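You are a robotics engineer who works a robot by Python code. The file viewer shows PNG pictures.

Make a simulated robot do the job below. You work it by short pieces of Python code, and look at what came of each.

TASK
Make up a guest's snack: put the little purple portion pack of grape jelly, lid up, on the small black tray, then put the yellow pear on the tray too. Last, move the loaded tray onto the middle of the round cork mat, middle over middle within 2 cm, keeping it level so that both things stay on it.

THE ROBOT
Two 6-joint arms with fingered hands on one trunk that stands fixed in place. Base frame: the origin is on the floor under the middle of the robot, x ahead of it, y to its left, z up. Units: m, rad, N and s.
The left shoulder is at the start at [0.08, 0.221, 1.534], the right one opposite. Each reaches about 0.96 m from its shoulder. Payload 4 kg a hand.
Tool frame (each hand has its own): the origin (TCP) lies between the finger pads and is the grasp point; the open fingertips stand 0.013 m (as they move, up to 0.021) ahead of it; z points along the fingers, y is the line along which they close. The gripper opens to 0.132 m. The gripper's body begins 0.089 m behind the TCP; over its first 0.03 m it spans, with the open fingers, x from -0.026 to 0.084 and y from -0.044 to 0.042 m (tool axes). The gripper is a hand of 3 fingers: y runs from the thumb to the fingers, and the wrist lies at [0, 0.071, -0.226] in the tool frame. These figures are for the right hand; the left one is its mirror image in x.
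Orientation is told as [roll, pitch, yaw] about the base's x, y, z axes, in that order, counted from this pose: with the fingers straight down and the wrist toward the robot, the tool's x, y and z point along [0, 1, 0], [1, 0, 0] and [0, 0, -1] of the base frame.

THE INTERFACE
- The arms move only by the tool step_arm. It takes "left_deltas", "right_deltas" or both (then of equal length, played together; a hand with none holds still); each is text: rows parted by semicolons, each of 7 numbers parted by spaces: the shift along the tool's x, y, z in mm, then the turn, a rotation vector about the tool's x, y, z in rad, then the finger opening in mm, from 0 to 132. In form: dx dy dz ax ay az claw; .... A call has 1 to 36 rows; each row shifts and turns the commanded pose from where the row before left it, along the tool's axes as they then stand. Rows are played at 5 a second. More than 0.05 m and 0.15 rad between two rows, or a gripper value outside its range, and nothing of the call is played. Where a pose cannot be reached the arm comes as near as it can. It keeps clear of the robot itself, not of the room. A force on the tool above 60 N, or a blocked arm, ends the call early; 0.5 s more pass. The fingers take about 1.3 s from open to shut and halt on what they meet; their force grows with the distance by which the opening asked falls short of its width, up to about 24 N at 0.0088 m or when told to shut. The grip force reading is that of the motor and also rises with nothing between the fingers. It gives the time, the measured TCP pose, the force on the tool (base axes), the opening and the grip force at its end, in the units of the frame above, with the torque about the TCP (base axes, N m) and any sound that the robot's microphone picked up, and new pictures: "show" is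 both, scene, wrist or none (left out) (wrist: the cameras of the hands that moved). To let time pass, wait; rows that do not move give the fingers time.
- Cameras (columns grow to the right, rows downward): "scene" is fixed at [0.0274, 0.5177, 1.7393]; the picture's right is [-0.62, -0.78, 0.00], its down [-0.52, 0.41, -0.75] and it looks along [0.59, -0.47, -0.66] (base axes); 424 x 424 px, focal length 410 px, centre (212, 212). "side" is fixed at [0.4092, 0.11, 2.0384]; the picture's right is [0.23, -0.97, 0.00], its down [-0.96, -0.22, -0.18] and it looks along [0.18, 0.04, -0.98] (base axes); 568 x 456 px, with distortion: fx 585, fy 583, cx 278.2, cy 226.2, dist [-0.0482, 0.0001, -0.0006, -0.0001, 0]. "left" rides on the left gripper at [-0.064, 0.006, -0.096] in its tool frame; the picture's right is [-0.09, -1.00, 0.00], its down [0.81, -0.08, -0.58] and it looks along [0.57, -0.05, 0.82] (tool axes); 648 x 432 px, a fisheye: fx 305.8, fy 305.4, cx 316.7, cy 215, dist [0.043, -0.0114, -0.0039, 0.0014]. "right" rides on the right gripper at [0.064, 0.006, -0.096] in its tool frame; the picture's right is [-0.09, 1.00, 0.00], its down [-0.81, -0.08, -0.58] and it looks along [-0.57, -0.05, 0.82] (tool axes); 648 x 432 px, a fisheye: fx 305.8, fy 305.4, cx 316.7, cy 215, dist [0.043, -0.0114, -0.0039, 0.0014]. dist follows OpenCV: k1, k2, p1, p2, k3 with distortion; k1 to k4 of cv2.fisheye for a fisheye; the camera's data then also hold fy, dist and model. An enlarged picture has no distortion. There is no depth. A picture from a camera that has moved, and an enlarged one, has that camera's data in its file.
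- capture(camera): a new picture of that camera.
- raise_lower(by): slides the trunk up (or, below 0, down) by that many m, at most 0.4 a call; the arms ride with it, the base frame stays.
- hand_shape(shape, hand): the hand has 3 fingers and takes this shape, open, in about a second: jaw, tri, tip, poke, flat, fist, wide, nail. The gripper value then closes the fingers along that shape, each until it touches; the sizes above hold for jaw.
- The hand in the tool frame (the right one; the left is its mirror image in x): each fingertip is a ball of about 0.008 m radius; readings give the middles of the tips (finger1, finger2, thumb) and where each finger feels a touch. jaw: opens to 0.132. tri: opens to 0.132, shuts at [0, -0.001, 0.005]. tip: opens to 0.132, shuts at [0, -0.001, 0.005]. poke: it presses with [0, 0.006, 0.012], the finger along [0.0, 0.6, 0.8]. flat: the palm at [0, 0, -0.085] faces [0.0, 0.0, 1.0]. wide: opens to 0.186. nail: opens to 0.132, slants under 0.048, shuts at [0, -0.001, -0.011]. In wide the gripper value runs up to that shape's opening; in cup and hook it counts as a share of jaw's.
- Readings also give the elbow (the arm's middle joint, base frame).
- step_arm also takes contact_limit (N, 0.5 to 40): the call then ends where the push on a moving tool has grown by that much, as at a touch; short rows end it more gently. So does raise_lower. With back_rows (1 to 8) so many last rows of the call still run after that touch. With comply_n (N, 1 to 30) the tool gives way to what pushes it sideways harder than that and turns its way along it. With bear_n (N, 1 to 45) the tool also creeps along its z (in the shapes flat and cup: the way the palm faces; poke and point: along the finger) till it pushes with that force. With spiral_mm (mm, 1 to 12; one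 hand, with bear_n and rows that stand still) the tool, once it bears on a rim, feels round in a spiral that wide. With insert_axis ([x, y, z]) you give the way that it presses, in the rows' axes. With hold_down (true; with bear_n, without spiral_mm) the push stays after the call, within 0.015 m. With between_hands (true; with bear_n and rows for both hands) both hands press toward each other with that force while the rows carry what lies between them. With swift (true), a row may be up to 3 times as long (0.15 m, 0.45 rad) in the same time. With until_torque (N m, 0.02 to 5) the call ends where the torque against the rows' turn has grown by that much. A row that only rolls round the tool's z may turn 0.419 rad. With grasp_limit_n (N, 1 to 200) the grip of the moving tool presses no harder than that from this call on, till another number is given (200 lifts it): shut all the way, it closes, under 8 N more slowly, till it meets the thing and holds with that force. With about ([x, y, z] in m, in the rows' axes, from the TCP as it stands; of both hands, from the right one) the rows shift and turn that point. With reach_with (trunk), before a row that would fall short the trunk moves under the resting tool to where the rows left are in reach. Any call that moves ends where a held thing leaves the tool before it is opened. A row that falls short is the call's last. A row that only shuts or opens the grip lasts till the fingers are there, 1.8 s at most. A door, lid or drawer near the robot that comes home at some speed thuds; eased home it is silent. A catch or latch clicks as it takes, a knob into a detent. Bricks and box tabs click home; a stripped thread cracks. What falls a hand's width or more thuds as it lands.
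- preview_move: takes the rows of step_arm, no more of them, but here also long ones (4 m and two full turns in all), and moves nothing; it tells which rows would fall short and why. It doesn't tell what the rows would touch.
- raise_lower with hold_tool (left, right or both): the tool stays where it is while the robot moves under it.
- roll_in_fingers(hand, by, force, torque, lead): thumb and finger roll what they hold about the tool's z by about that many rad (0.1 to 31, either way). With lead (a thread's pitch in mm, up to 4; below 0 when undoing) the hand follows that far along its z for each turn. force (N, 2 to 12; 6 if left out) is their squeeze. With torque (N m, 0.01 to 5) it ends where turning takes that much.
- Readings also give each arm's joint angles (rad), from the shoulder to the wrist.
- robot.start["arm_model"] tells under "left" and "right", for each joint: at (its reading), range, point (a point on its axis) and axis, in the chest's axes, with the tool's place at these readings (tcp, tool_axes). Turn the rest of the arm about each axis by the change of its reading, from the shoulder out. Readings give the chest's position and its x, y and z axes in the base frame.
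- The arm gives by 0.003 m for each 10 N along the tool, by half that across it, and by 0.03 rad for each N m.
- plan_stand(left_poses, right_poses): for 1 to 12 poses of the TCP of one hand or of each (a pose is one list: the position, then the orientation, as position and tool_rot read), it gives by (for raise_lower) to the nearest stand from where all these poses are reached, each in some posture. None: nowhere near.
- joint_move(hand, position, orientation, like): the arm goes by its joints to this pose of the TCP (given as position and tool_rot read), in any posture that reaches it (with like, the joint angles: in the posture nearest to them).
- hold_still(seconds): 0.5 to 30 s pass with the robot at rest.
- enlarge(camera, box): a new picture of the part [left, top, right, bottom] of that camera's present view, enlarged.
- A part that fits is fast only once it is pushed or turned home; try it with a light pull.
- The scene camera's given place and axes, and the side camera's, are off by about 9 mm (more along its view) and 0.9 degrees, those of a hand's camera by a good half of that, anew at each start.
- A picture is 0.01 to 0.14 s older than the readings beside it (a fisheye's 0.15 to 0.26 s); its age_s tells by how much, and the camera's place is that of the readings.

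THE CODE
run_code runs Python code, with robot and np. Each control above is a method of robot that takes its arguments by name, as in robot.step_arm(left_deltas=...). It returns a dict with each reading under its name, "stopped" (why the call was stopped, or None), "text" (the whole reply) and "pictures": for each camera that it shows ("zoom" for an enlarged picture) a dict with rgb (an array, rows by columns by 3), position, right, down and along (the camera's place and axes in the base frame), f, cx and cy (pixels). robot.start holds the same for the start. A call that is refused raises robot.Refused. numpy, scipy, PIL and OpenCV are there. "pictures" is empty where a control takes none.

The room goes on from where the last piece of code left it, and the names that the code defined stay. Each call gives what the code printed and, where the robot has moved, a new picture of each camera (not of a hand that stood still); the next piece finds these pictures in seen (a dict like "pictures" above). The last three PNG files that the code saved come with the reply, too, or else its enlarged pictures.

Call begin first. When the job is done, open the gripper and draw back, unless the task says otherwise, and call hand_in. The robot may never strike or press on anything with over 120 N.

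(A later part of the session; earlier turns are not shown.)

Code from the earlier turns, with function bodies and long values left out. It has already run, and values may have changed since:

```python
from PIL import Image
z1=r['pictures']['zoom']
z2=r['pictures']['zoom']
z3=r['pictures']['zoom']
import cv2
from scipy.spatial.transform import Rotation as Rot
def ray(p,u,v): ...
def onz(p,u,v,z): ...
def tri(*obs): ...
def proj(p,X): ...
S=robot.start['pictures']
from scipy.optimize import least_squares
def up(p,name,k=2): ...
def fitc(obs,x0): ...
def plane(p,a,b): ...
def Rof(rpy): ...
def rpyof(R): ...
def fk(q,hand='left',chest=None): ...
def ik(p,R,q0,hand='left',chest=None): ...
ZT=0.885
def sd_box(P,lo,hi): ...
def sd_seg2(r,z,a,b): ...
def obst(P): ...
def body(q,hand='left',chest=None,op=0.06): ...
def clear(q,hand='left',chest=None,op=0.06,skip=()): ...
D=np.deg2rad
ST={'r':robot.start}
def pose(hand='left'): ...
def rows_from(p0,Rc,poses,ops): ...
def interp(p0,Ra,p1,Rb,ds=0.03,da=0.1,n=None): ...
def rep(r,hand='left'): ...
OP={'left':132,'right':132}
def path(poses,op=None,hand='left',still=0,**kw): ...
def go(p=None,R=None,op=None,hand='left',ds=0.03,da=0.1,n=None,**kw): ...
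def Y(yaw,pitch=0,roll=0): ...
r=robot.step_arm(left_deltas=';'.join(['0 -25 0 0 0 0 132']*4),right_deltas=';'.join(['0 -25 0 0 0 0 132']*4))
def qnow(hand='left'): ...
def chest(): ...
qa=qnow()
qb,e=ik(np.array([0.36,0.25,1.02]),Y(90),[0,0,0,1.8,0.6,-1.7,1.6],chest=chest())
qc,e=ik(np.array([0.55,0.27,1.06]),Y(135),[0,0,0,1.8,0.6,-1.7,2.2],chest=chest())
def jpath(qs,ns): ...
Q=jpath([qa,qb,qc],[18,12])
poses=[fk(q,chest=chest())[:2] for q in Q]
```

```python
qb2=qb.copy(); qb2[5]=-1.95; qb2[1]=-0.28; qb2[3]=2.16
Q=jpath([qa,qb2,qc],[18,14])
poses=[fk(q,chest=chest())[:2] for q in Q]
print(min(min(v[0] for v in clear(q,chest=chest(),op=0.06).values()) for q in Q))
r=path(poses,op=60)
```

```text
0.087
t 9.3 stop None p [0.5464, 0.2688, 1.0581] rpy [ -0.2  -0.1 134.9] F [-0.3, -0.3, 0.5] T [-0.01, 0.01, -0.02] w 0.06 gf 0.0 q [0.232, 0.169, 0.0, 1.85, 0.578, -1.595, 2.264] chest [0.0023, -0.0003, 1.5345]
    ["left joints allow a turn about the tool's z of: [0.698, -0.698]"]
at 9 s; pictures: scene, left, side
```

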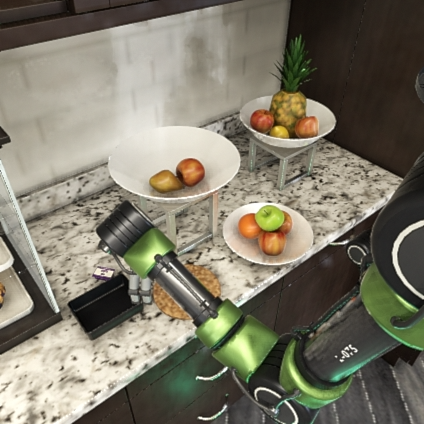

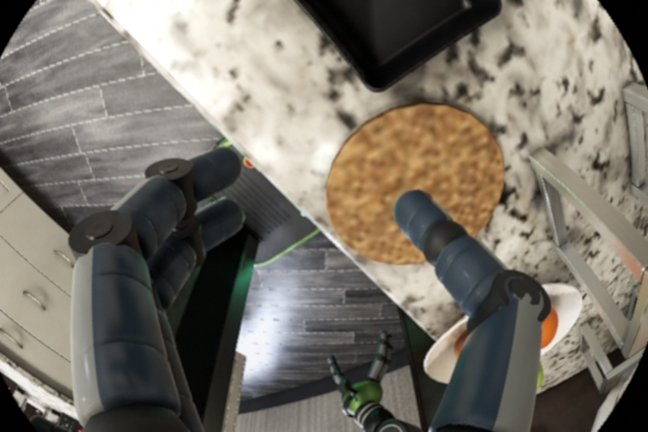

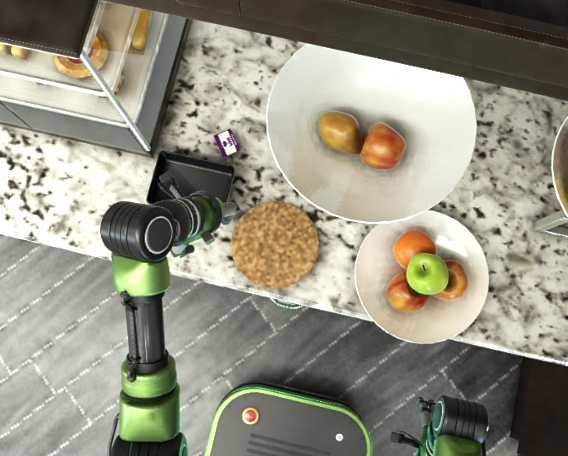

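```python
V=[seen['left']]
r=robot.raise_lower(by=-0.17,hold_tool='left');ST['r']=r;rep(r);rep(r,'right')
def check(p,R,op=0.06):
    q,e=ik(np.array(p,float),R,qnow(),chest=chest())
    print('ik',np.round(q,2),round(e,4),{k:v for k,v in clear(q,chest=chest(),op=op).items() if v[0]<0.08})
check([0.63,0.32,1.03],Y(135))
check([0.76,0.30,1.0],Y(128))
check([0.76,0.30,0.90],Y(128))
```

```text
t 12.3 stop None p [0.5468, 0.2682, 1.0586] rpy [ -0.2  -0.1 134.9] F [-0.3, -0.4, 0.0] T [0.01, -0.01, -0.01] w 0.06 gf 0.1 q [0.23, 0.419, 0.0, 2.07, 0.639, -1.984, 2.536] chest [0.0032, 0.0008, 1.3648]
t 12.3 stop None p [0.2631, -0.2193, 0.6321] rpy [-0.1  0.2  0. ] F [-0.1, 0.5, -0.9] T [-0.03, 0.03, 0.01] w 0.132 gf 0.1 q [-0.002, -0.271, 0.0, 1.546, 0.002, -1.974, 0.002] chest [0.0032, 0.0008, 1.3648]
ik [ 0.29  0.56  0.    1.69  0.62 -1.82  2.36] 0.0 {'case': (0.038, 'cam')}
ik [ 0.21  0.88  0.    1.01  0.62 -1.54  2.12] 0.0 {'case': (0.014, 'wrist'), 'bowl': (0.047, 'palm')}
ik [ 0.21  0.85  0.    0.78  0.64 -1.33  1.96] 0.0 {'counter': (0.002, 'tip'), 'case': (0.014, 'wrist')}
at 12 s; pictures: scene, right, side
```

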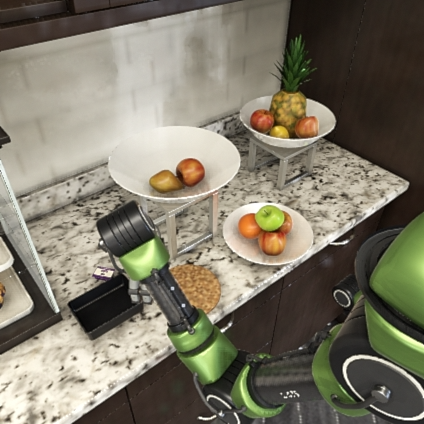

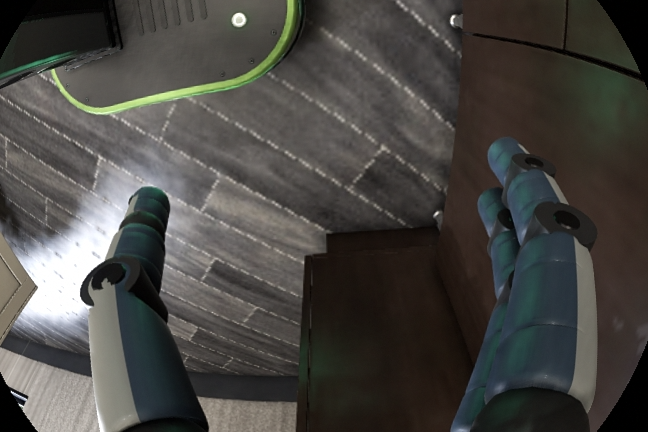

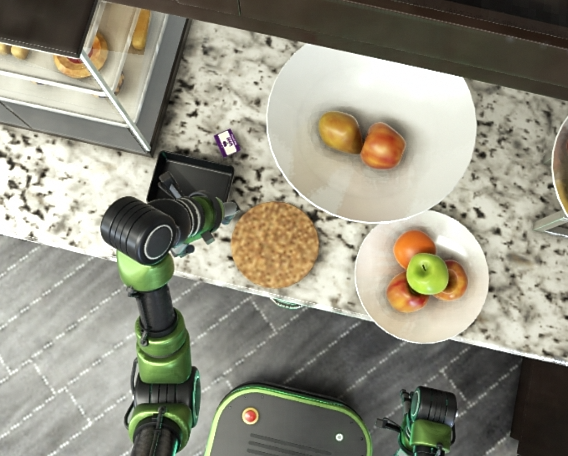

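```python
check([0.66,0.31,1.0],Y(135))
r=go([0.66,0.31,1.0],Y(135),ds=0.02,still=2)
V.append(robot.capture(camera='left')['pictures']['left']); up(V[-1],'a.png')
```

```text
ik [ 0.26  0.58  0.    1.56  0.59 -1.71  2.32] 0.0 {'case': (0.046, 'wrist'), 'bowl': (0.079, 'palm')}
t 14.4 stop None p [0.6591, 0.3108, 0.9994] rpy [ -0.2  -0.1 134.9] F [1.2, -0.1, -0.4] T [0.02, 0.01, -0.06] w 0.06 gf 0.1 q [0.258, 0.578, 0.0, 1.573, 0.595, -1.717, 2.316] chest [0.0034, 0.0009, 1.3647]
    ["left joints allow a turn about the tool's z of: [0.524, -0.698]"]
at 14 s; pictures: scene, left, side, a.png
```

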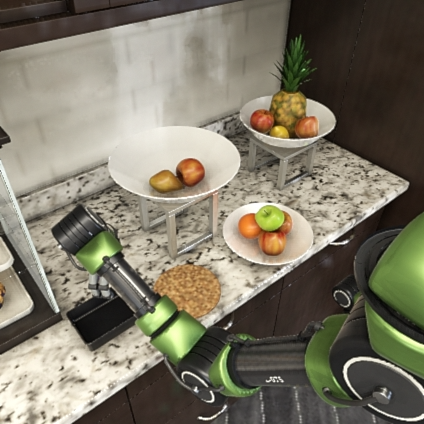

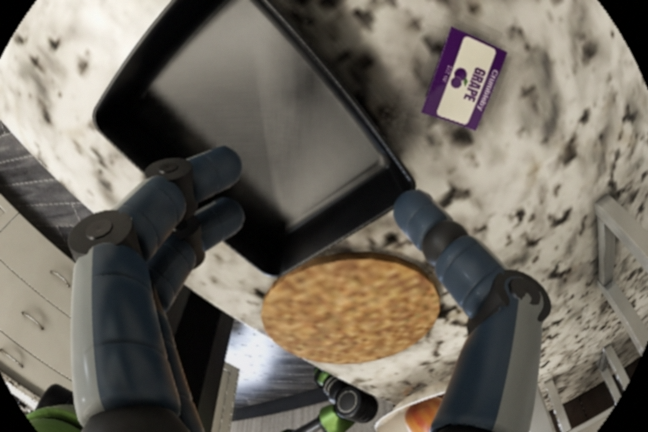

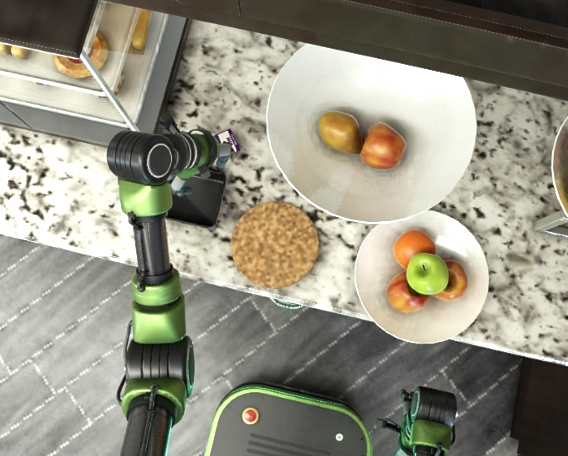

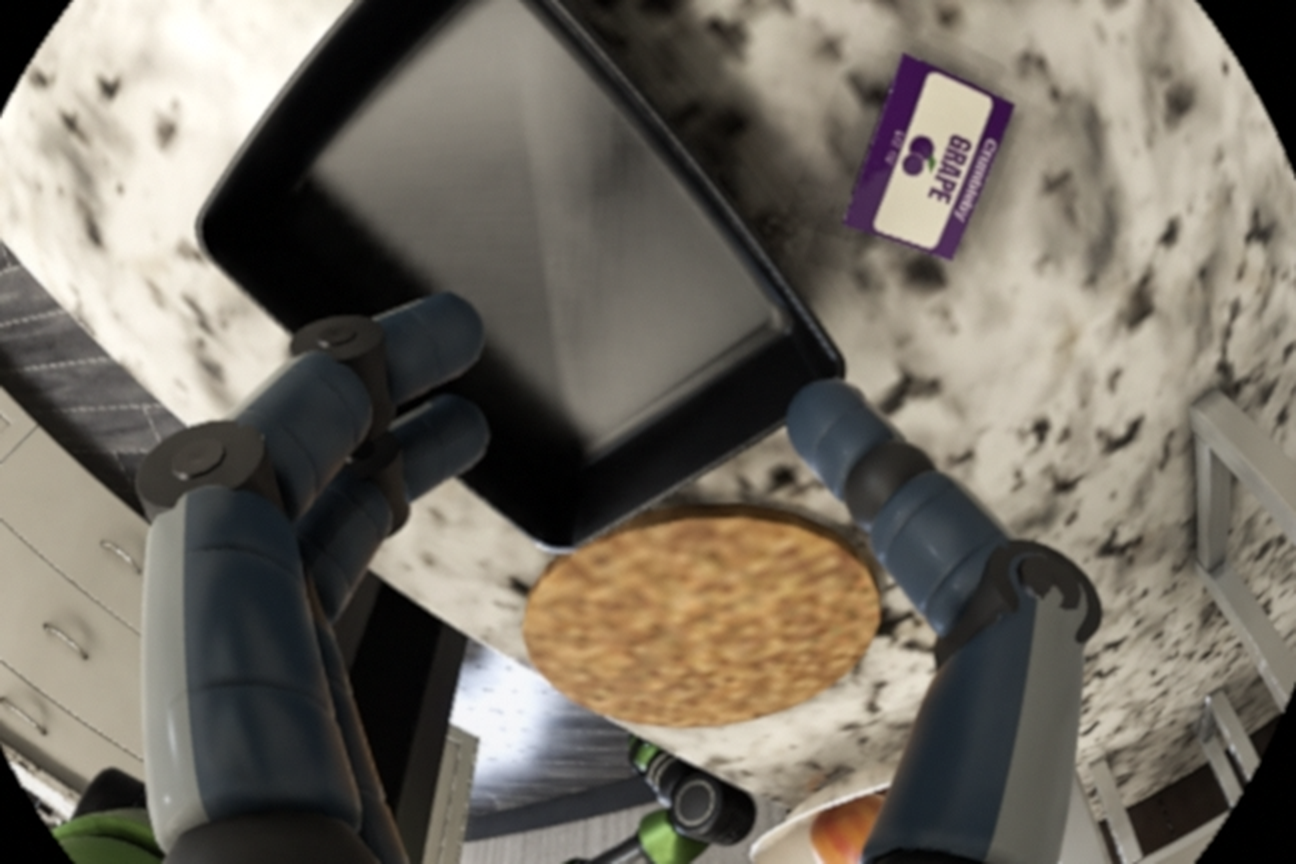

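```python
r=robot.enlarge(camera='side',box=[130,100,290,260]); y1=r['pictures']['zoom']
r=robot.enlarge(camera='scene',box=[55,245,165,355]); y2=r['pictures']['zoom']
Image.fromarray(y1['rgb']).save('a.png');Image.fromarray(y2['rgb']).save('b.png')
p=V[-1]
for u,v in [(198,230),(845,370),(555,550)]:
    print(onz(p,u/2,v/2,0.925))
for u,v in [(905,53),(1014,103),(952,260),(843,222)]:
    print(onz(p,u/2,v/2,0.899))
print(ST['r']['text'])
```

```text
[0.5636 0.4212 0.925 ]
[0.691  0.2425 0.925 ]
[0.5599 0.2436 0.925 ]
[0.7675 0.3109 0.899 ]
[0.7945 0.2759 0.899 ]
[0.7461 0.2387 0.899 ]
[0.7188 0.2752 0.899 ]
time: 14.4
left_position: [0.6591, 0.3108, 0.9994]
left_tool_rot: [-0.003, -0.001, 2.355]
left_ft_force: [1.2, -0.1, -0.4]
left_mean force: [0.72, -0.08, -0.31]
left_ft_torque: [0.02, 0.01, -0.06]
left_grip_width: 0.06
left_gripper_force: 0.1
left_shape: jaw
left_fingertips: [[-0.0123, 0.0379, 0.0051], [0.0124, 0.0378, 0.0051], [0.0002, -0.0388, 0.0034]]
left_joint angles: [0.258, 0.578, 0.0, 1.573, 0.595, -1.717, 2.316]
left_elbow: [0.3112, 0.2821, 1.0731]
right_position: [0.2628, -0.2192, 0.6317]
right_tool_rot: [-0.001, 0.004, 0.0]
right_ft_force: [0.7, 0.5, 0.7]
right_mean force: [-0.11, -0.09, 0.07]
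right_ft_torque: [-0.01, -0.03, 0.01]
right_grip_width: 0.132
right_gripper_force: 0.1
right_shape: jaw
right_fingertips: [[0.0111, 0.0743, 0.0051], [-0.0117, 0.0748, 0.0048], [-0.0003, -0.0752, 0.0038]]
right_joint angles: [-0.002, -0.272, 0.0, 1.546, 0.002, -1.972, 0.003]
right_elbow: [0.0179, -0.2218, 0.9922]
left joints allow a turn about the tool's z of: [0.524, -0.698]
trunk travel left (down, up): [-0.617, 0.223]
chest position: [0.0034, 0.0009, 1.3647]
chest axes: [[1.0, 0.0, -0.002], [0.0, 1.0, -0.0003], [0.002, 0.0003, 1.0]]
at 15 s; pictures: a.png, b.png
```

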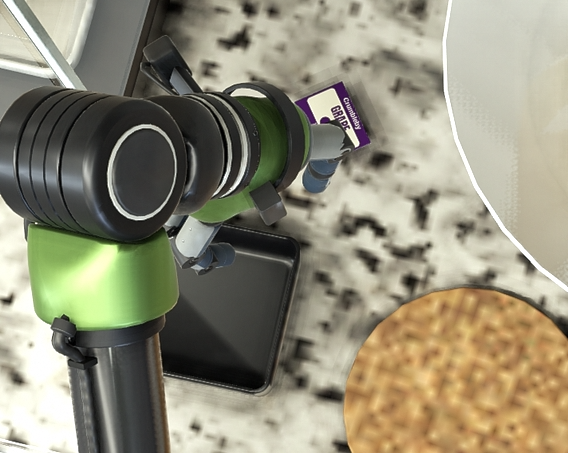

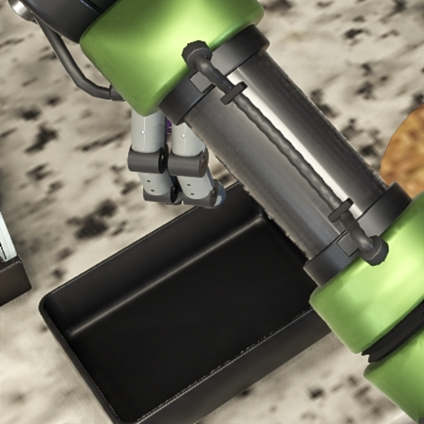

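```python
def snap():
    r=robot.hold_still(seconds=0.5);ST['r']=r
    p=robot.capture(camera='left')['pictures']['left']; p=dict(p); p['tp'],p['tR']=pose(); p['tips']=r['left_fingertips']; V.append(p); return p
V=[]
snap()
for P,yaw in [([0.72,0.30,1.03],140),([0.66,0.33,1.06],160),([0.60,0.36,1.06],175),([0.60,0.27,1.03],150),([0.60,0.30,1.05],115)]:
    check(P,Y(yaw))
```

```text
ik [ 0.21  0.75  0.    1.35  0.53 -1.61  2.39] 0.0 {'case': (0.028, 'wrist'), 'bowl': (0.048, 'palm')}
ik [ 0.25  0.63  0.    1.68  0.38 -1.69  2.71] 0.0 {'case': (0.014, 'cam')}
ik [ 0.31  0.51  0.    1.91  0.26 -1.75  2.88] 0.0 {'case': (0.066, 'cam')}
ik [ 0.18  0.44  0.    1.91  0.44 -1.76  2.65] 0.0 {'bowl': (0.071, 'palm')}
ik [ 0.28  0.56  0.    1.75  0.79 -2.01  2.19] 0.01 {'case': (0.077, 'wrist')}
at 15 s; pictures: scene, side
```

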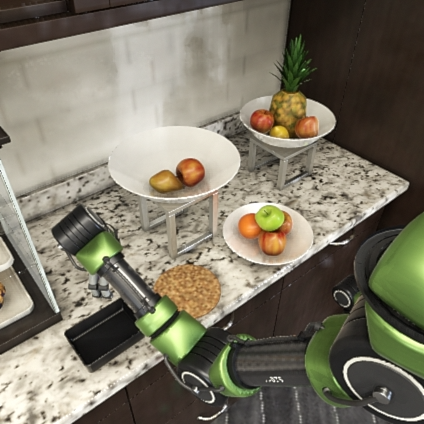

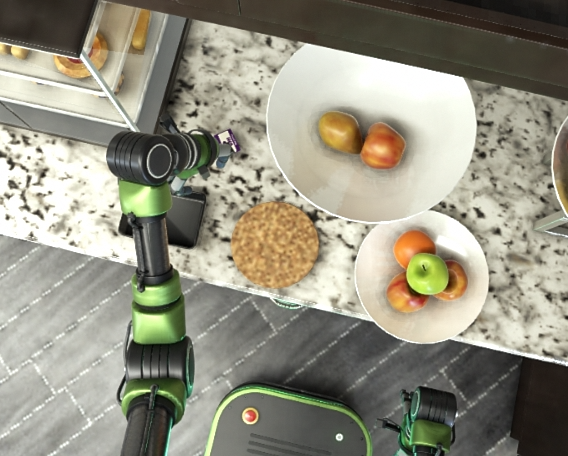

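```python
ims=[]
for i in range(3):
    r=robot.hold_still(seconds=0.6);ST['r']=r
    p=robot.capture(camera='scene')['pictures']['scene'];ims.append(p['rgb'][260:400,30:190])
    print(r['time'], r['text'].split('\n')[-1])
Image.fromarray(np.hstack(ims)).resize((1440,420),Image.LANCZOS).save('a.png')
V=[];p=snap();up(p,'b.png')
```

```text
15.6 chest axes: [[1.0, 0.0, -0.0021], [0.0, 1.0, -0.0004], [0.0021, 0.0004, 1.0]]
16.2 chest axes: [[1.0, 0.0, -0.0021], [0.0, 1.0, -0.0004], [0.0021, 0.0004, 1.0]]
16.8 chest axes: [[1.0, 0.0, -0.0021], [0.0, 1.0, -0.0004], [0.0021, 0.0004, 1.0]]
at 17 s; pictures: scene, side, a.png, b.png
```

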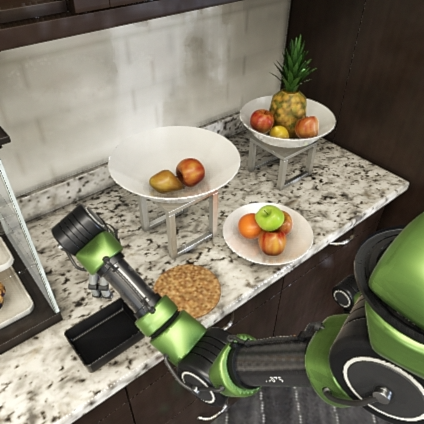

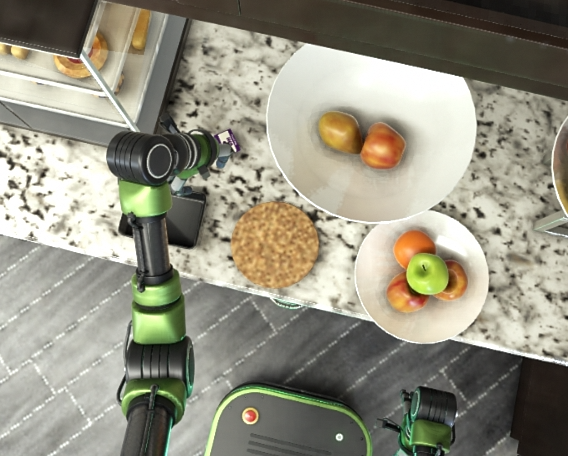

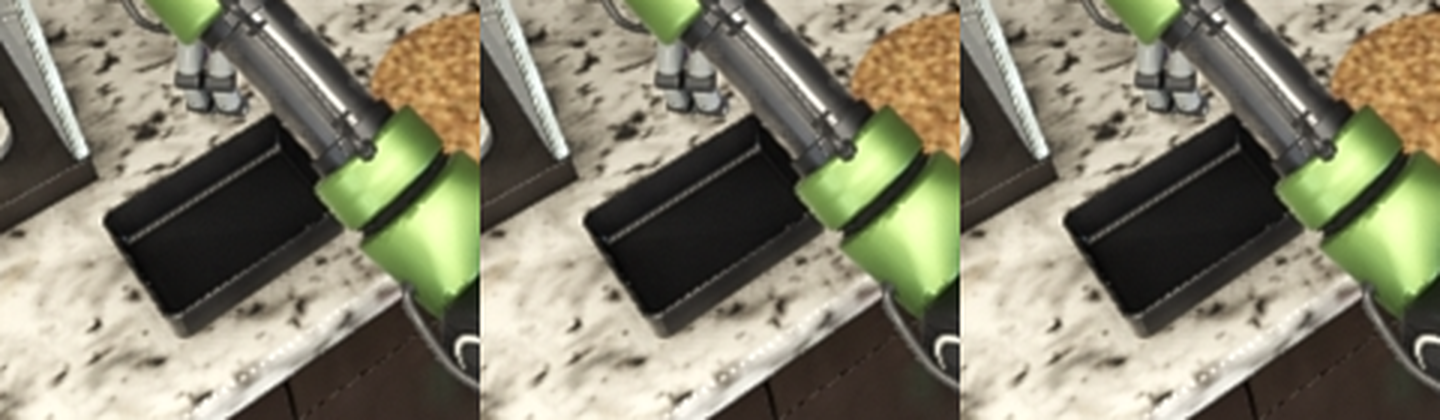

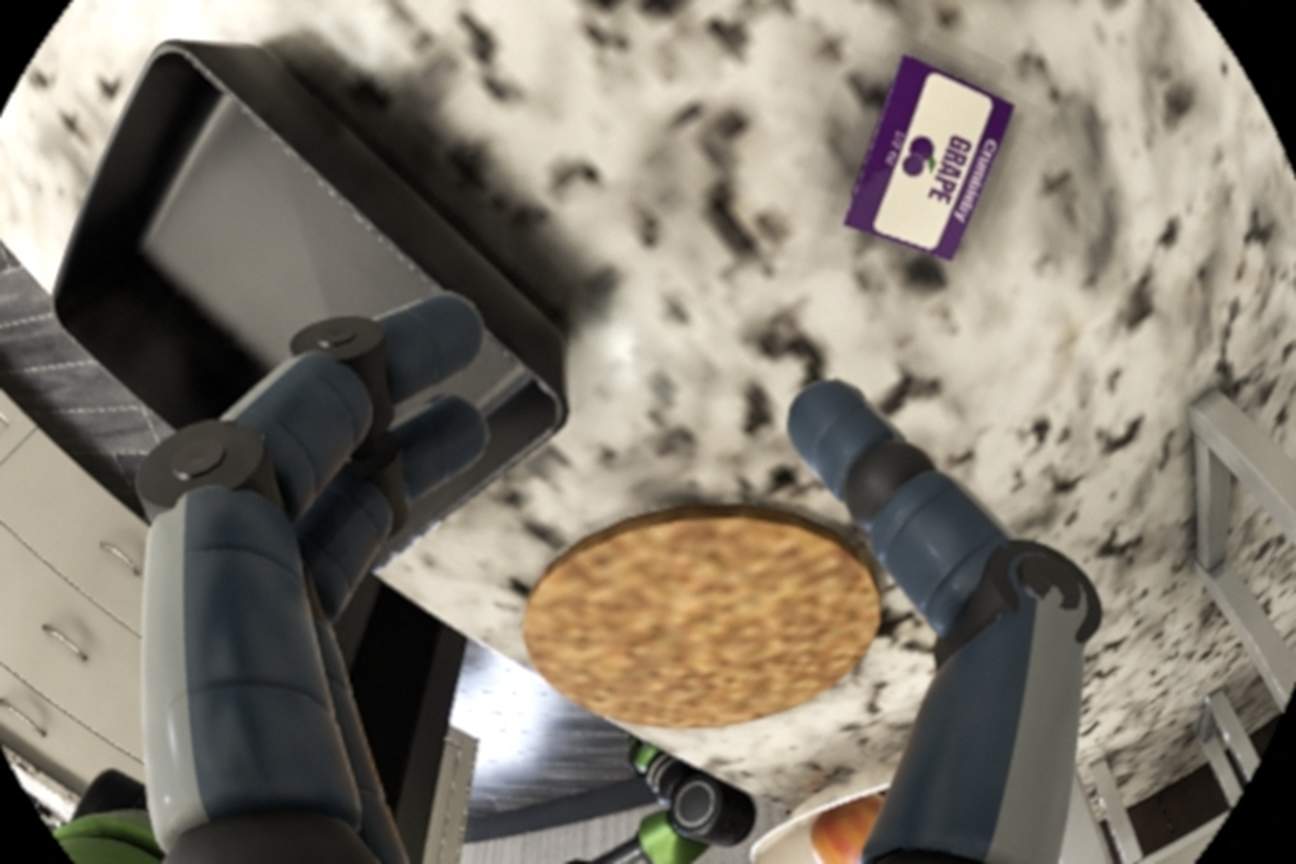

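```python
for P,yaw in [([0.71,0.29,1.03],140),([0.64,0.31,1.06],160),([0.60,0.40,1.05],178),([0.59,0.27,1.03],150),([0.61,0.30,1.02],120)]:
    r=go(P,Y(yaw),ds=0.02,da=0.08,still=1);snap()
def sheet(ps,name,cols=3):
    ims=[p['rgb'] for p in ps]
    while len(ims)%cols: ims.append(np.zeros_like(ims[0]))
    Image.fromarray(np.vstack([np.hstack(ims[i:i+cols]) for i in range(0,len(ims),cols)])).save(name)
sheet(V,'a.png',2)
```

```text
t 18.7 stop None p [0.7086, 0.2897, 1.0311] rpy [  0.1   0.1 139.9] F [0.1, 0.0, 0.5] T [0.0, -0.01, 0.02] w 0.06 gf 0.2 q [0.199, 0.717, 0.0, 1.417, 0.531, -1.639, 2.419] chest [0.0037, 0.0009, 1.3647]
    ["left joints allow a turn about the tool's z of: [0.873, -0.524]"]
t 20.7 stop None p [0.6425, 0.3102, 1.0608] rpy [  0.   -0.1 160.4] F [-0.5, -0.4, -0.4] T [-0.03, 0.03, -0.01] w 0.06 gf 0.0 q [0.225, 0.579, 0.0, 1.778, 0.36, -1.728, 2.747] chest [0.003, 0.0, 1.3652]
    ["left joints allow a turn about the tool's z of: [0.698, -0.349]"]
t 22.8 stop None p [0.6007, 0.4004, 1.0496] rpy [  0.2  -0.3 177.9] F [-0.7, 0.1, 0.6] T [-0.01, 0.01, 0.02] w 0.06 gf 0.0 q [0.384, 0.515, 0.0, 1.855, 0.271, -1.716, 2.852] chest [0.0031, 0.0003, 1.3652]
    ["left joints allow a turn about the tool's z of: [0.873, -0.175]"]
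t 25.4 stop None p [0.5884, 0.27, 1.0298] rpy [ -0.2   0.2 149.9] F [0.5, 0.6, -0.5] T [0.0, 0.05, 0.0] w 0.06 gf 0.1 q [0.185, 0.415, 0.0, 1.955, 0.44, -1.775, 2.656] chest [0.003, 0.0, 1.3652]
    ["left joints allow a turn about the tool's z of: [0.524, -0.349]"]
t 27.8 stop None p [0.61, 0.2997, 1.0188] rpy [ -0.1  -0.1 120.1] F [0.0, 0.7, -0.3] T [0.03, 0.01, 0.0] w 0.06 gf 0.0 q [0.276, 0.531, 0.0, 1.723, 0.73, -1.939, 2.201] chest [0.0032, 0.0, 1.3652]
    ["left joints allow a turn about the tool's z of: [0.0, -1.047]"]
at 28 s; pictures: scene, left, side, a.png
```

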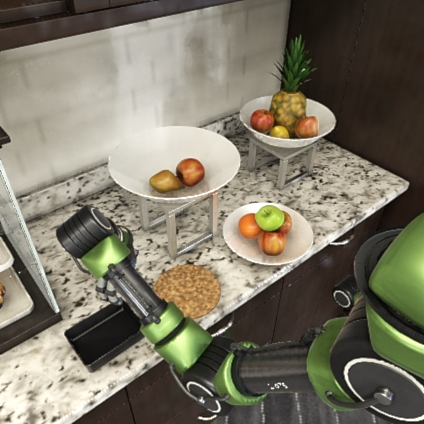

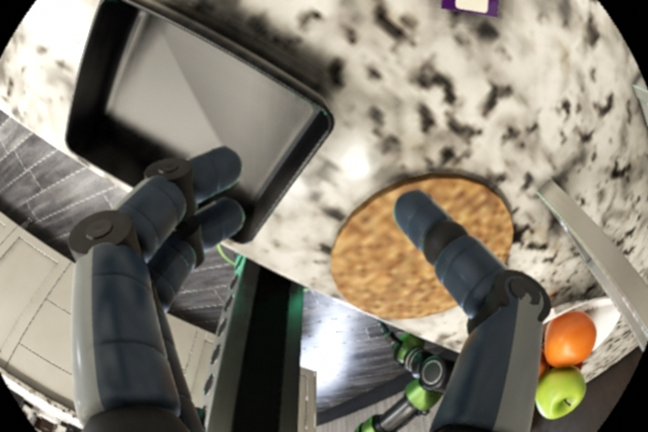

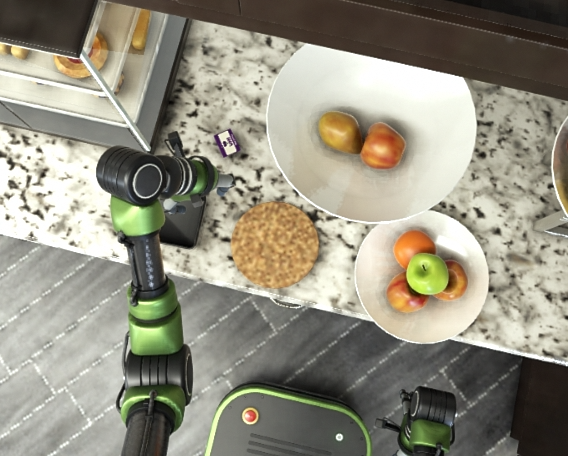

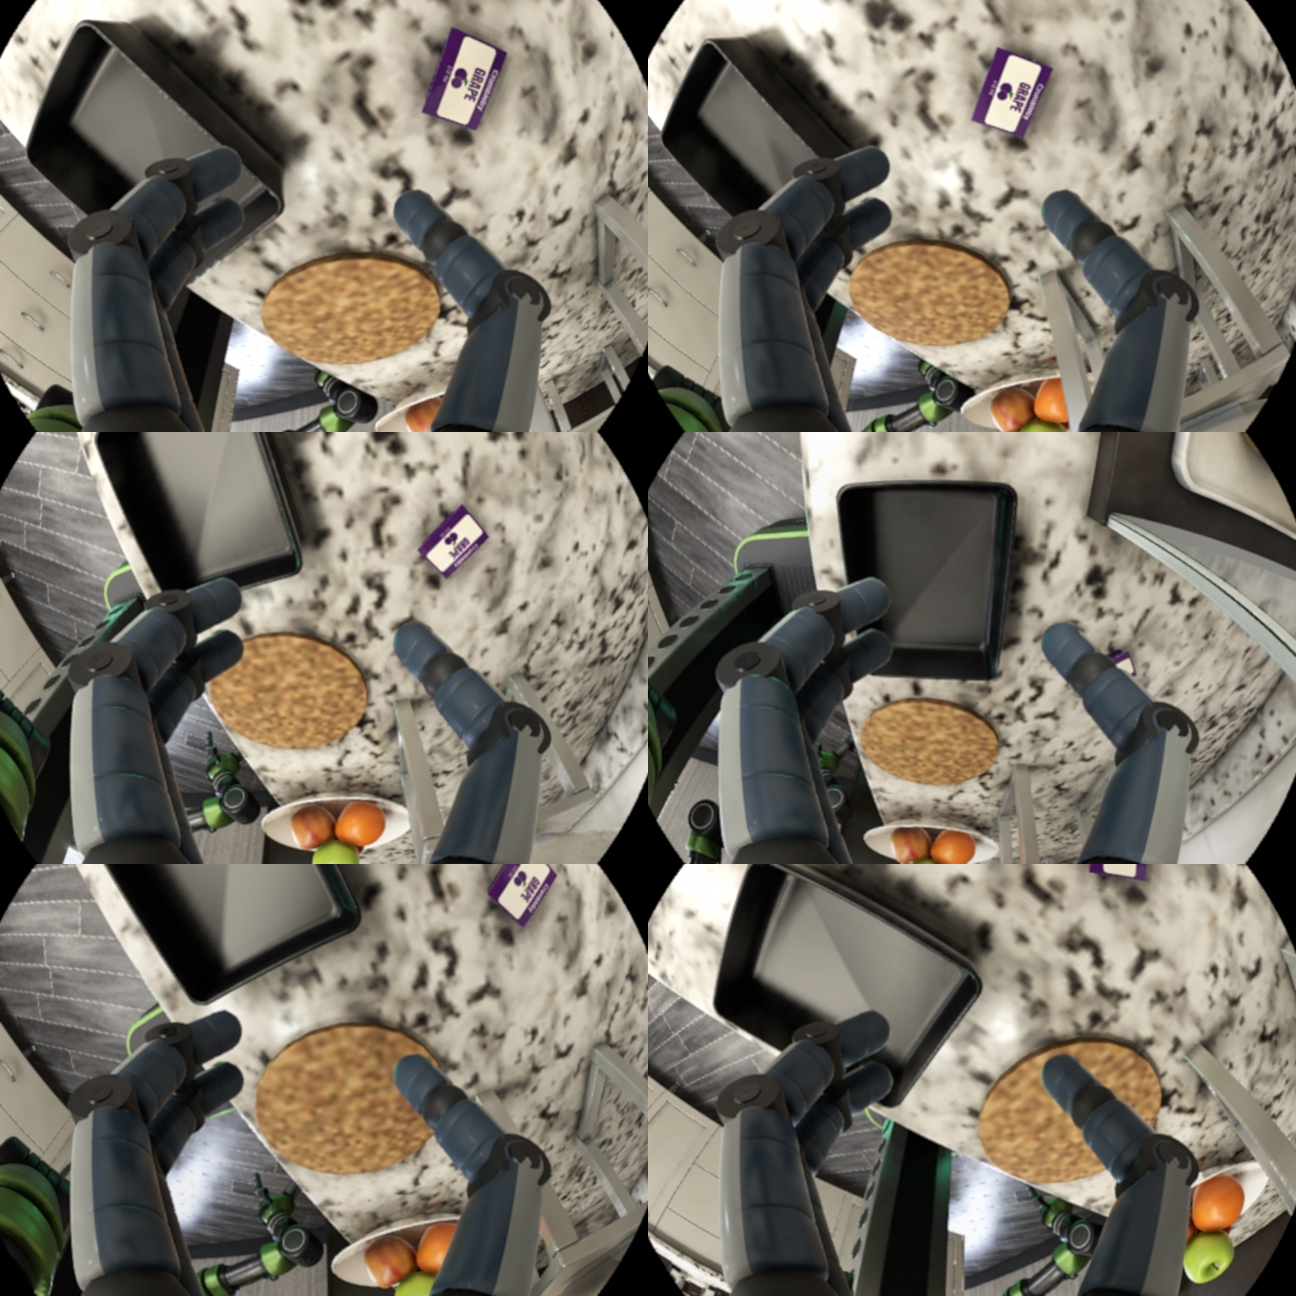

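```python
X0,X1,Y0,Y1,RES=0.44,0.95,0.0,0.56,0.0007
def ortho(p,z,box=None,res=RES):
    x0,x1,y0,y1=box or (X0,X1,Y0,Y1)
    xs=np.arange(x1,x0,-res);ys=np.arange(y1,y0,-res)
    G=np.stack(np.meshgrid(xs,ys,indexing='ij'),-1).reshape(-1,2)
    uv=projf(p,np.c_[G,np.full(len(G),z)]).reshape(len(xs),len(ys),2).astype(np.float32)
    return cv2.remap(p['rgb'],uv[...,0],uv[...,1],cv2.INTER_CUBIC),uv
def projf(p,X):
    X=np.atleast_2d(np.array(X,float))-np.array(p['position'])
    x=X@np.array(p['right']);y=X@np.array(p['down']);z=X@np.array(p['along'])
    m=p.get('model');fx=p['f'];fy=p.get('fy',fx)
    if m=='fisheye':
        r=np.hypot(x,y)+1e-12;th=np.arctan2(r,z);k=p['dist'];t2=th*th
        td=th*(1+t2*(k[0]+t2*(k[1]+t2*(k[2]+t2*k[3]))));a=td*x/r;b=td*y/r
    else:
        a=x/z;b=y/z
        if m=='radial':
            k=p['dist'];r2=a*a+b*b;s=1+k[0]*r2+k[1]*r2*r2
            a,b=a*s+2*k[2]*a*b+k[3]*(r2+2*a*a),b*s+k[2]*(r2+2*b*b)+2*k[3]*a*b
    return np.stack([fx*a+p['cx'],fy*b+p['cy']],1)
def raysf(p,uv):
    uv=np.asarray(uv,float).reshape(-1,1,2);fx=p['f'];K=np.array([[fx,0,p['cx']],[0,p.get('fy',fx),p['cy']],[0,0,1.]]);m=p.get('model')
    if m=='fisheye': n=cv2.fisheye.undistortPoints(uv,K,np.array(p['dist'],float))[:,0]
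    else: n=cv2.undistortPoints(uv,K,np.array(p['dist'],float) if m=='radial' else np.zeros(5))[:,0]
    return np.c_[n,np.ones(len(n))]
def corr(p,c):
    B=np.array([p['right'],p['down'],p['along']]).T
    q=dict(p);q['position']=np.array(p['position'])+B@c[:3]
    B=B@Rot.from_rotvec(c[3:]).as_matrix();q['right'],q['down'],q['along']=B.T
    return q
cams=V+[S['side'],z1,S['scene'],z2]; grp=[0]*len(V)+[1,1,2,2]
sift=cv2.SIFT_create(contrastThreshold=0.02);F=[]
for p in cams:
    im,uv=ortho(p,0.905 if p.get('model')=='fisheye' else 0.885)
    g=cv2.GaussianBlur(cv2.cvtColor(im,cv2.COLOR_RGB2GRAY),(0,0),1.5)
    kp,de=sift.detectAndCompute(g,None);pt=np.array([k.pt for k in kp],np.float32)
    px=cv2.remap(uv,pt[:,None,0],pt[:,None,1],cv2.INTER_LINEAR)[:,0]
    col=cv2.remap(cv2.GaussianBlur(im,(0,0),8),pt[:,None,0],pt[:,None,1],cv2.INTER_LINEAR)[:,0].astype(float)
    ok=(col.max(1)-col.min(1)<45)&(col.mean(1)>80)
    F.append((pt[ok],de[ok],px[ok]))
M=[]
for i in range(len(cams)):
    for j in range(i+1,len(cams)):
        if grp[i]==grp[j]!=0: continue
        ms=[a for a,b in cv2.BFMatcher().knnMatch(F[i][1],F[j][1],k=2) if a.distance<0.8*b.distance and np.linalg.norm(F[i][0][a.queryIdx]-F[j][0][a.trainIdx])<70]
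        if len(ms)<10: continue
        A=np.array([F[i][0][m.queryIdx] for m in ms]);B=np.array([F[j][0][m.trainIdx] for m in ms])
        H,inl=cv2.findHomography(A,B,cv2.RANSAC,2.5)
        if H is None: continue
        ms=[m for m,k in zip(ms,inl[:,0]) if k]
        if len(ms)<10: continue
        M.append((i,j,raysf(cams[i],[F[i][2][m.queryIdx] for m in ms]),raysf(cams[j],[F[j][2][m.trainIdx] for m in ms])))
print([(i,j,len(a)) for i,j,a,b in M])
def gp(p,n,z):
    d=n@np.array([p['right'],p['down'],p['along']]);o=p['position'];return (o+d*((z-o[2])/d[:,2])[:,None])[:,:2]
def resid(x):
    z=x[0];C=x[1:19].reshape(3,6);E=x[19:].reshape(-1,6)
    cc=[corr(p,C[g]+(E[k] if g==0 else 0)) for k,(p,g) in enumerate(zip(cams,grp))]
    out=[((gp(cc[i],a,z)-gp(cc[j],b,z))/0.001).ravel() for i,j,a,b in M]
    out+=[C[0]/np.r_[[0.003]*3,[0.006]*3],C[1]/np.r_[[0.007]*3,[0.01]*3],C[2]/np.r_[[0.007]*3,[0.01]*3],(E/np.r_[[0.0003]*3,[0.001]*3]).ravel()]
    return np.concatenate(out)
s=least_squares(resid,np.r_[0.9,np.zeros(18+6*len(V))],loss='soft_l1',x_scale=0.001)
print(s.x[0],s.x[1:19].reshape(3,6),s.x[19:].reshape(-1,6),np.median(np.abs(s.fun)),sep='\n')
CAL=s.x[1:19].reshape(3,6)
for c in (np.zeros(6),CAL[0]):
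    p=corr(V[0],c);print(projf(p,[p['tp']+p['tR']@np.array(t) for t in p['tips']]))
```

```text
[(0, 1, 156), (0, 2, 147), (0, 3, 65), (0, 4, 150), (0, 5, 100), (0, 6, 33), (0, 7, 25), (0, 8, 93), (0, 9, 74), (1, 2, 196), (1, 3, 76), (1, 4, 122), (1, 5, 73), (1, 6, 70), (1, 7, 45), (1, 8, 115), (1, 9, 64), (2, 3, 115), (2, 4, 140), (2, 5, 92), (2, 6, 112), (2, 7, 56), (2, 8, 156), (2, 9, 110), (3, 4, 93), (3, 5, 105), (3, 6, 89), (3, 7, 44), (3, 8, 121), (3, 9, 75), (4, 5, 144), (4, 6, 43), (4, 7, 43), (4, 8, 114), (4, 9, 98), (5, 6, 47), (5, 7, 40), (5, 8, 75), (5, 9, 62), (6, 8, 286), (6, 9, 139), (7, 8, 131), (7, 9, 114)]
0.9485367972194766
[[-0.0104  0.0143 -0.0008 -0.0071  0.0054 -0.0147]
 [-0.0157 -0.0013  0.0803 -0.0017 -0.0006 -0.0048]
 [-0.0142  0.0028  0.068   0.0136  0.0105  0.0017]]
[[-0.0003  0.0023 -0.0011  0.0004 -0.0002 -0.0003]
 [-0.007   0.0011  0.0008 -0.0011  0.0001  0.0005]
 [-0.0013 -0.005   0.0003 -0.0009  0.0003 -0.0012]
 [ 0.0002  0.0001  0.0021  0.      0.0007 -0.    ]
 [ 0.0027 -0.0069 -0.0031  0.0006  0.     -0.0002]
 [ 0.0027 -0.     -0.0003  0.0004 -0.0008  0.0009]]
0.22279415761140842
[[223.0827 163.2686]
 [227.5969 216.9538]
 [416.38   208.9727]]
[[251.1906 122.6129]
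 [251.1872 179.3922]
 [437.5476 174.501 ]]
at 28 s; pictures: none, as the robot has not moved
```

```python
def rob(r): return np.sign(r)*np.sqrt(2*(np.sqrt(1+r*r)-1))
TIPUV=np.array([[221.5,166],[225,216],[414,210.5]])
def resid(x):
    z=x[0];C=x[1:19].reshape(3,6);E=x[19:].reshape(-1,6)
    cc=[corr(p,C[g]+(E[k] if g==0 else 0)) for k,(p,g) in enumerate(zip(cams,grp))]
    out=[]
    for i,j,a,b in M:
        A=gp(cc[i],a,z);B=gp(cc[j],b,z);P=np.c_[(A+B)/2,np.full(len(A),z)]
        di=np.linalg.norm(P-cc[i]['position'],axis=1)*(1 if grp[i]==0 else 0.4);dj=np.linalg.norm(P-cc[j]['position'],axis=1)*(1 if grp[j]==0 else 0.4)
        out.append(0.4*rob(((A-B)/(np.hypot(di,dj)[:,None]*0.002)).ravel()))
    p=corr(V[0],C[0]);out.append(((projf(p,[p['tp']+p['tR']@np.array(t) for t in p['tips']])-TIPUV)/1.5).ravel())
    out+=[C[0]/np.r_[[0.003]*3,[0.006]*3],C[1]/np.r_[0.007,0.007,0.012,[0.01]*3],C[2]/np.r_[0.007,0.007,0.012,[0.01]*3],(E/np.r_[[0.0003]*3,[0.001]*3]).ravel()]
    return np.concatenate(out)
s=least_squares(resid,np.r_[0.9,np.zeros(18+6*len(V))],x_scale=0.001)
print(s.x[0],s.x[1:19].reshape(3,6),s.x[19:].reshape(-1,6),np.median(np.abs(s.fun)),sep='\n')
CAL=s.x[1:19].reshape(3,6)
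p=corr(V[0],CAL[0]);print(projf(p,[p['tp']+p['tR']@np.array(t) for t in p['tips']]))
Image.fromarray(V[0]['rgb'][120:270,160:470]).resize((1240,600),Image.LANCZOS).save('a.png')
```

```text
0.9194625988815778
[[ 0.0005 -0.0014  0.0006 -0.0081 -0.0012 -0.0071]
 [ 0.0002 -0.0007  0.0015 -0.0027  0.0006  0.0042]
 [-0.0052 -0.0017 -0.002   0.013   0.0176  0.0075]]
[[ 0.0005 -0.0002  0.      0.0008  0.0005 -0.0002]
 [-0.0002  0.0003 -0.0002 -0.0009  0.0003  0.0004]
 [ 0.0002  0.0003  0.0001 -0.001   0.0006 -0.0008]
 [-0.0003  0.0002 -0.0001 -0.0004 -0.0003  0.0005]
 [ 0.0001 -0.0002  0.0004  0.0007 -0.0007 -0.0004]
 [-0.0006 -0.0002 -0.0001  0.0006 -0.001   0.0002]]
0.10066374012499123
[[221.7911 163.7505]
 [226.3047 217.3303]
 [415.9479 210.764 ]]
at 28 s; pictures: a.png
```

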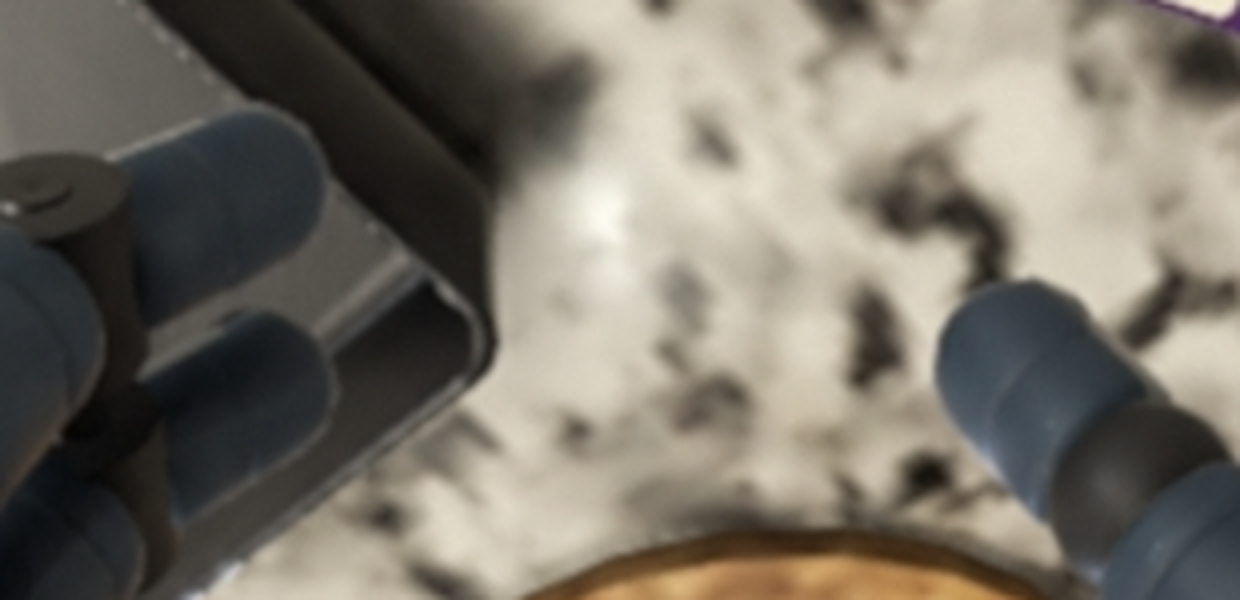

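```python
ZT=0.92
cL=lambda p:corr(p,CAL[0]); cS=lambda p:corr(p,CAL[1]); cC=lambda p:corr(p,CAL[2])
print('jelly corners')
Jc=[]
for a,b,c,d,e in [((294,102),(143,159),(452.5,27),(351,47),(465,73)),((343,81),(164,120),(507,52),(404,66),(489,105)),((371,142),(237,132),(476,130),(375,139),(447,147)),((323,163),(212,173),(422,112),(323,124),(418,115))]:
    X,er=tri((cS(z1),*a),(cC(z2),*b),(cL(V[0]),*c),(cL(V[1]),*d),(cL(V[2]),*e));print(X,er);Jc.append(X)
Jc=np.array(Jc);print(Jc.mean(0),[np.linalg.norm(Jc[i]-Jc[i-1]) for i in range(4)],np.rad2deg(np.arctan2(*((Jc[0]+Jc[1]-Jc[2]-Jc[3])[[1,0]]))))
print('old tray')
for a,b in [((146,145),(48,263)),((352,190),(258,148)),((319,337),(345,247)),((106,291),(130,376))]:
    print(tri((cS(z1),*a),(cC(z2),*b)))
sd,sc=cS(S['side']),cC(S['scene'])
print('pear',tri((sd,339,131),(sc,166,181)));print('apple',tri((sd,382,146),(sc,190,172)));print('mat',tri((sd,275,245),(sc,187,291)))
print('case base',tri((sd,152.5,155),(sc,61,314)));print('case top',tri((sd,81.5,54),(sc,10,139)))
print('case post foot',tri((sd,148,149),(sc,58,311),(cL(V[3]),461,89)))
n1,c1=plane(sd,(190,19),(568,100)); n2,c2=plane(sc,(0,50),(245,0))
for y in (0.4,0): print('cab',y,np.linalg.solve(np.array([n1,n2,[0,1,0]]),[c1,c2,y]))
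obs=[(sd,267,120),(sd,372,222),(sd,476,120),(sd,300,195),(sd,445,195),(sd,290,60)]+[(cC(z3),*u) for u in [(24,140),(210,31),(397,125),(210,237),(100,222),(340,202)]]
print('bowl',fitc(obs,[0.75,0.05,1.17,0.17]))
obs=[(sd,355,272),(sd,421,343),(sd,488,276),(sd,425,210)]+[(sc,223,234),(sc,270,264),(sc,313,234),(sc,262,203)]
print('plate',fitc(obs,[0.58,-0.12,0.95,0.12]))
print('edge',[onz(sd,u,v,ZT) for u,v in [(0,239),(200,283),(350,318)]])
print('stand leg', onz(sc,173,258,ZT), onz(sc,145,231,ZT), onz(sc,215,237,ZT))
def grid(im,box,res,step=0.02):
    im=im.copy();x0,x1,y0,y1=box
    for x in np.arange(np.ceil(x0/step)*step,x1,step):
        v=int(round((x1-x)/res));cv2.line(im,(0,v),(im.shape[1],v),(0,200,255),1);cv2.putText(im,f'{x:.2f}',(2,v-2),0,0.4,(255,0,0),1)
    for y in np.arange(np.ceil(y0/step)*step,y1,step):
        u=int(round((y1-y)/res));cv2.line(im,(u,0),(u,im.shape[0]),(0,200,255),1);cv2.putText(im,f'{y:.2f}',(u+2,12),0,0.4,(255,0,0),1)
    return im
box=(0.48,0.66,0.28,0.48)
Image.fromarray(np.hstack([grid(ortho(cL(V[k]),0.958,box,0.0004)[0],box,0.0004) for k in (3,5,0)])).save('a.png')
```

```text
jelly corners
[0.7549 0.3199 0.9327] [0.0011, 0.0014, 0.0006, 0.0005, 0.002]
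[0.7773 0.2914 0.9312] [0.0005, 0.0002, 0.0006, 0.0013, 0.0005]
[0.7374 0.26   0.9319] [0.0011, 0.0019, 0.0002, 0.0005, 0.0012]
[0.7148 0.29   0.9329] [0.0005, 0.0009, 0.0003, 0.002, 0.0027]
[0.7461 0.2903 0.9322] [np.float64(0.0499954453574763), np.float64(0.03630691753388791), np.float64(0.05083162538359304), np.float64(0.037500412761128005)] 37.42376236264057
old tray
(array([0.6941, 0.4072, 0.9565]), [0.0001, 0.0001])
(array([0.6949, 0.2625, 0.9554]), [0.0, 0.0])
(array([0.5914, 0.2606, 0.9551]), [0.0008, 0.0008])
(array([0.5882, 0.4055, 0.9611]), [0.0004, 0.0004])
pear (array([0.7435, 0.084 , 1.1322]), [0.0024, 0.0024])
apple (array([0.7357, 0.0124, 1.1318]), [0.0005, 0.0005])
mat (array([0.5699, 0.1534, 0.9212]), [0.0005, 0.0005])
case base (array([0.6887, 0.4278, 0.9382]), [0.0018, 0.0018])
case top (array([0.6713, 0.4071, 1.4044]), [0.0006, 0.0006])
case post foot (array([0.6931, 0.4335, 0.95  ]), [0.0015, 0.0012, 0.0008])
cab 0.4 [0.6721 0.4    1.5376]
cab 0 [0.6746 0.     1.5334]
bowl (array([0.7588, 0.0409, 1.1743, 0.1632]), array([-0.0004, -0.0013,  0.0002,  0.0013, -0.0017, -0.0015, -0.0001,
        0.0008,  0.0017,  0.0003,  0.0014, -0.0007]))
plate (array([ 0.5687, -0.1249,  0.9635,  0.1234]), array([-0.    ,  0.0001, -0.0002,  0.0003,  0.0009, -0.0011,  0.001 ,
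       -0.001 ]))
edge [array([0.4607, 0.6797, 0.92  ]), array([0.466 , 0.2762, 0.92  ]), array([ 0.4649, -0.0165,  0.92  ])]
stand leg [0.6854 0.1154 0.92  ] [0.8243 0.1169 0.92  ] [ 0.6764 -0.0257  0.92  ]
at 28 s; pictures: a.png
```

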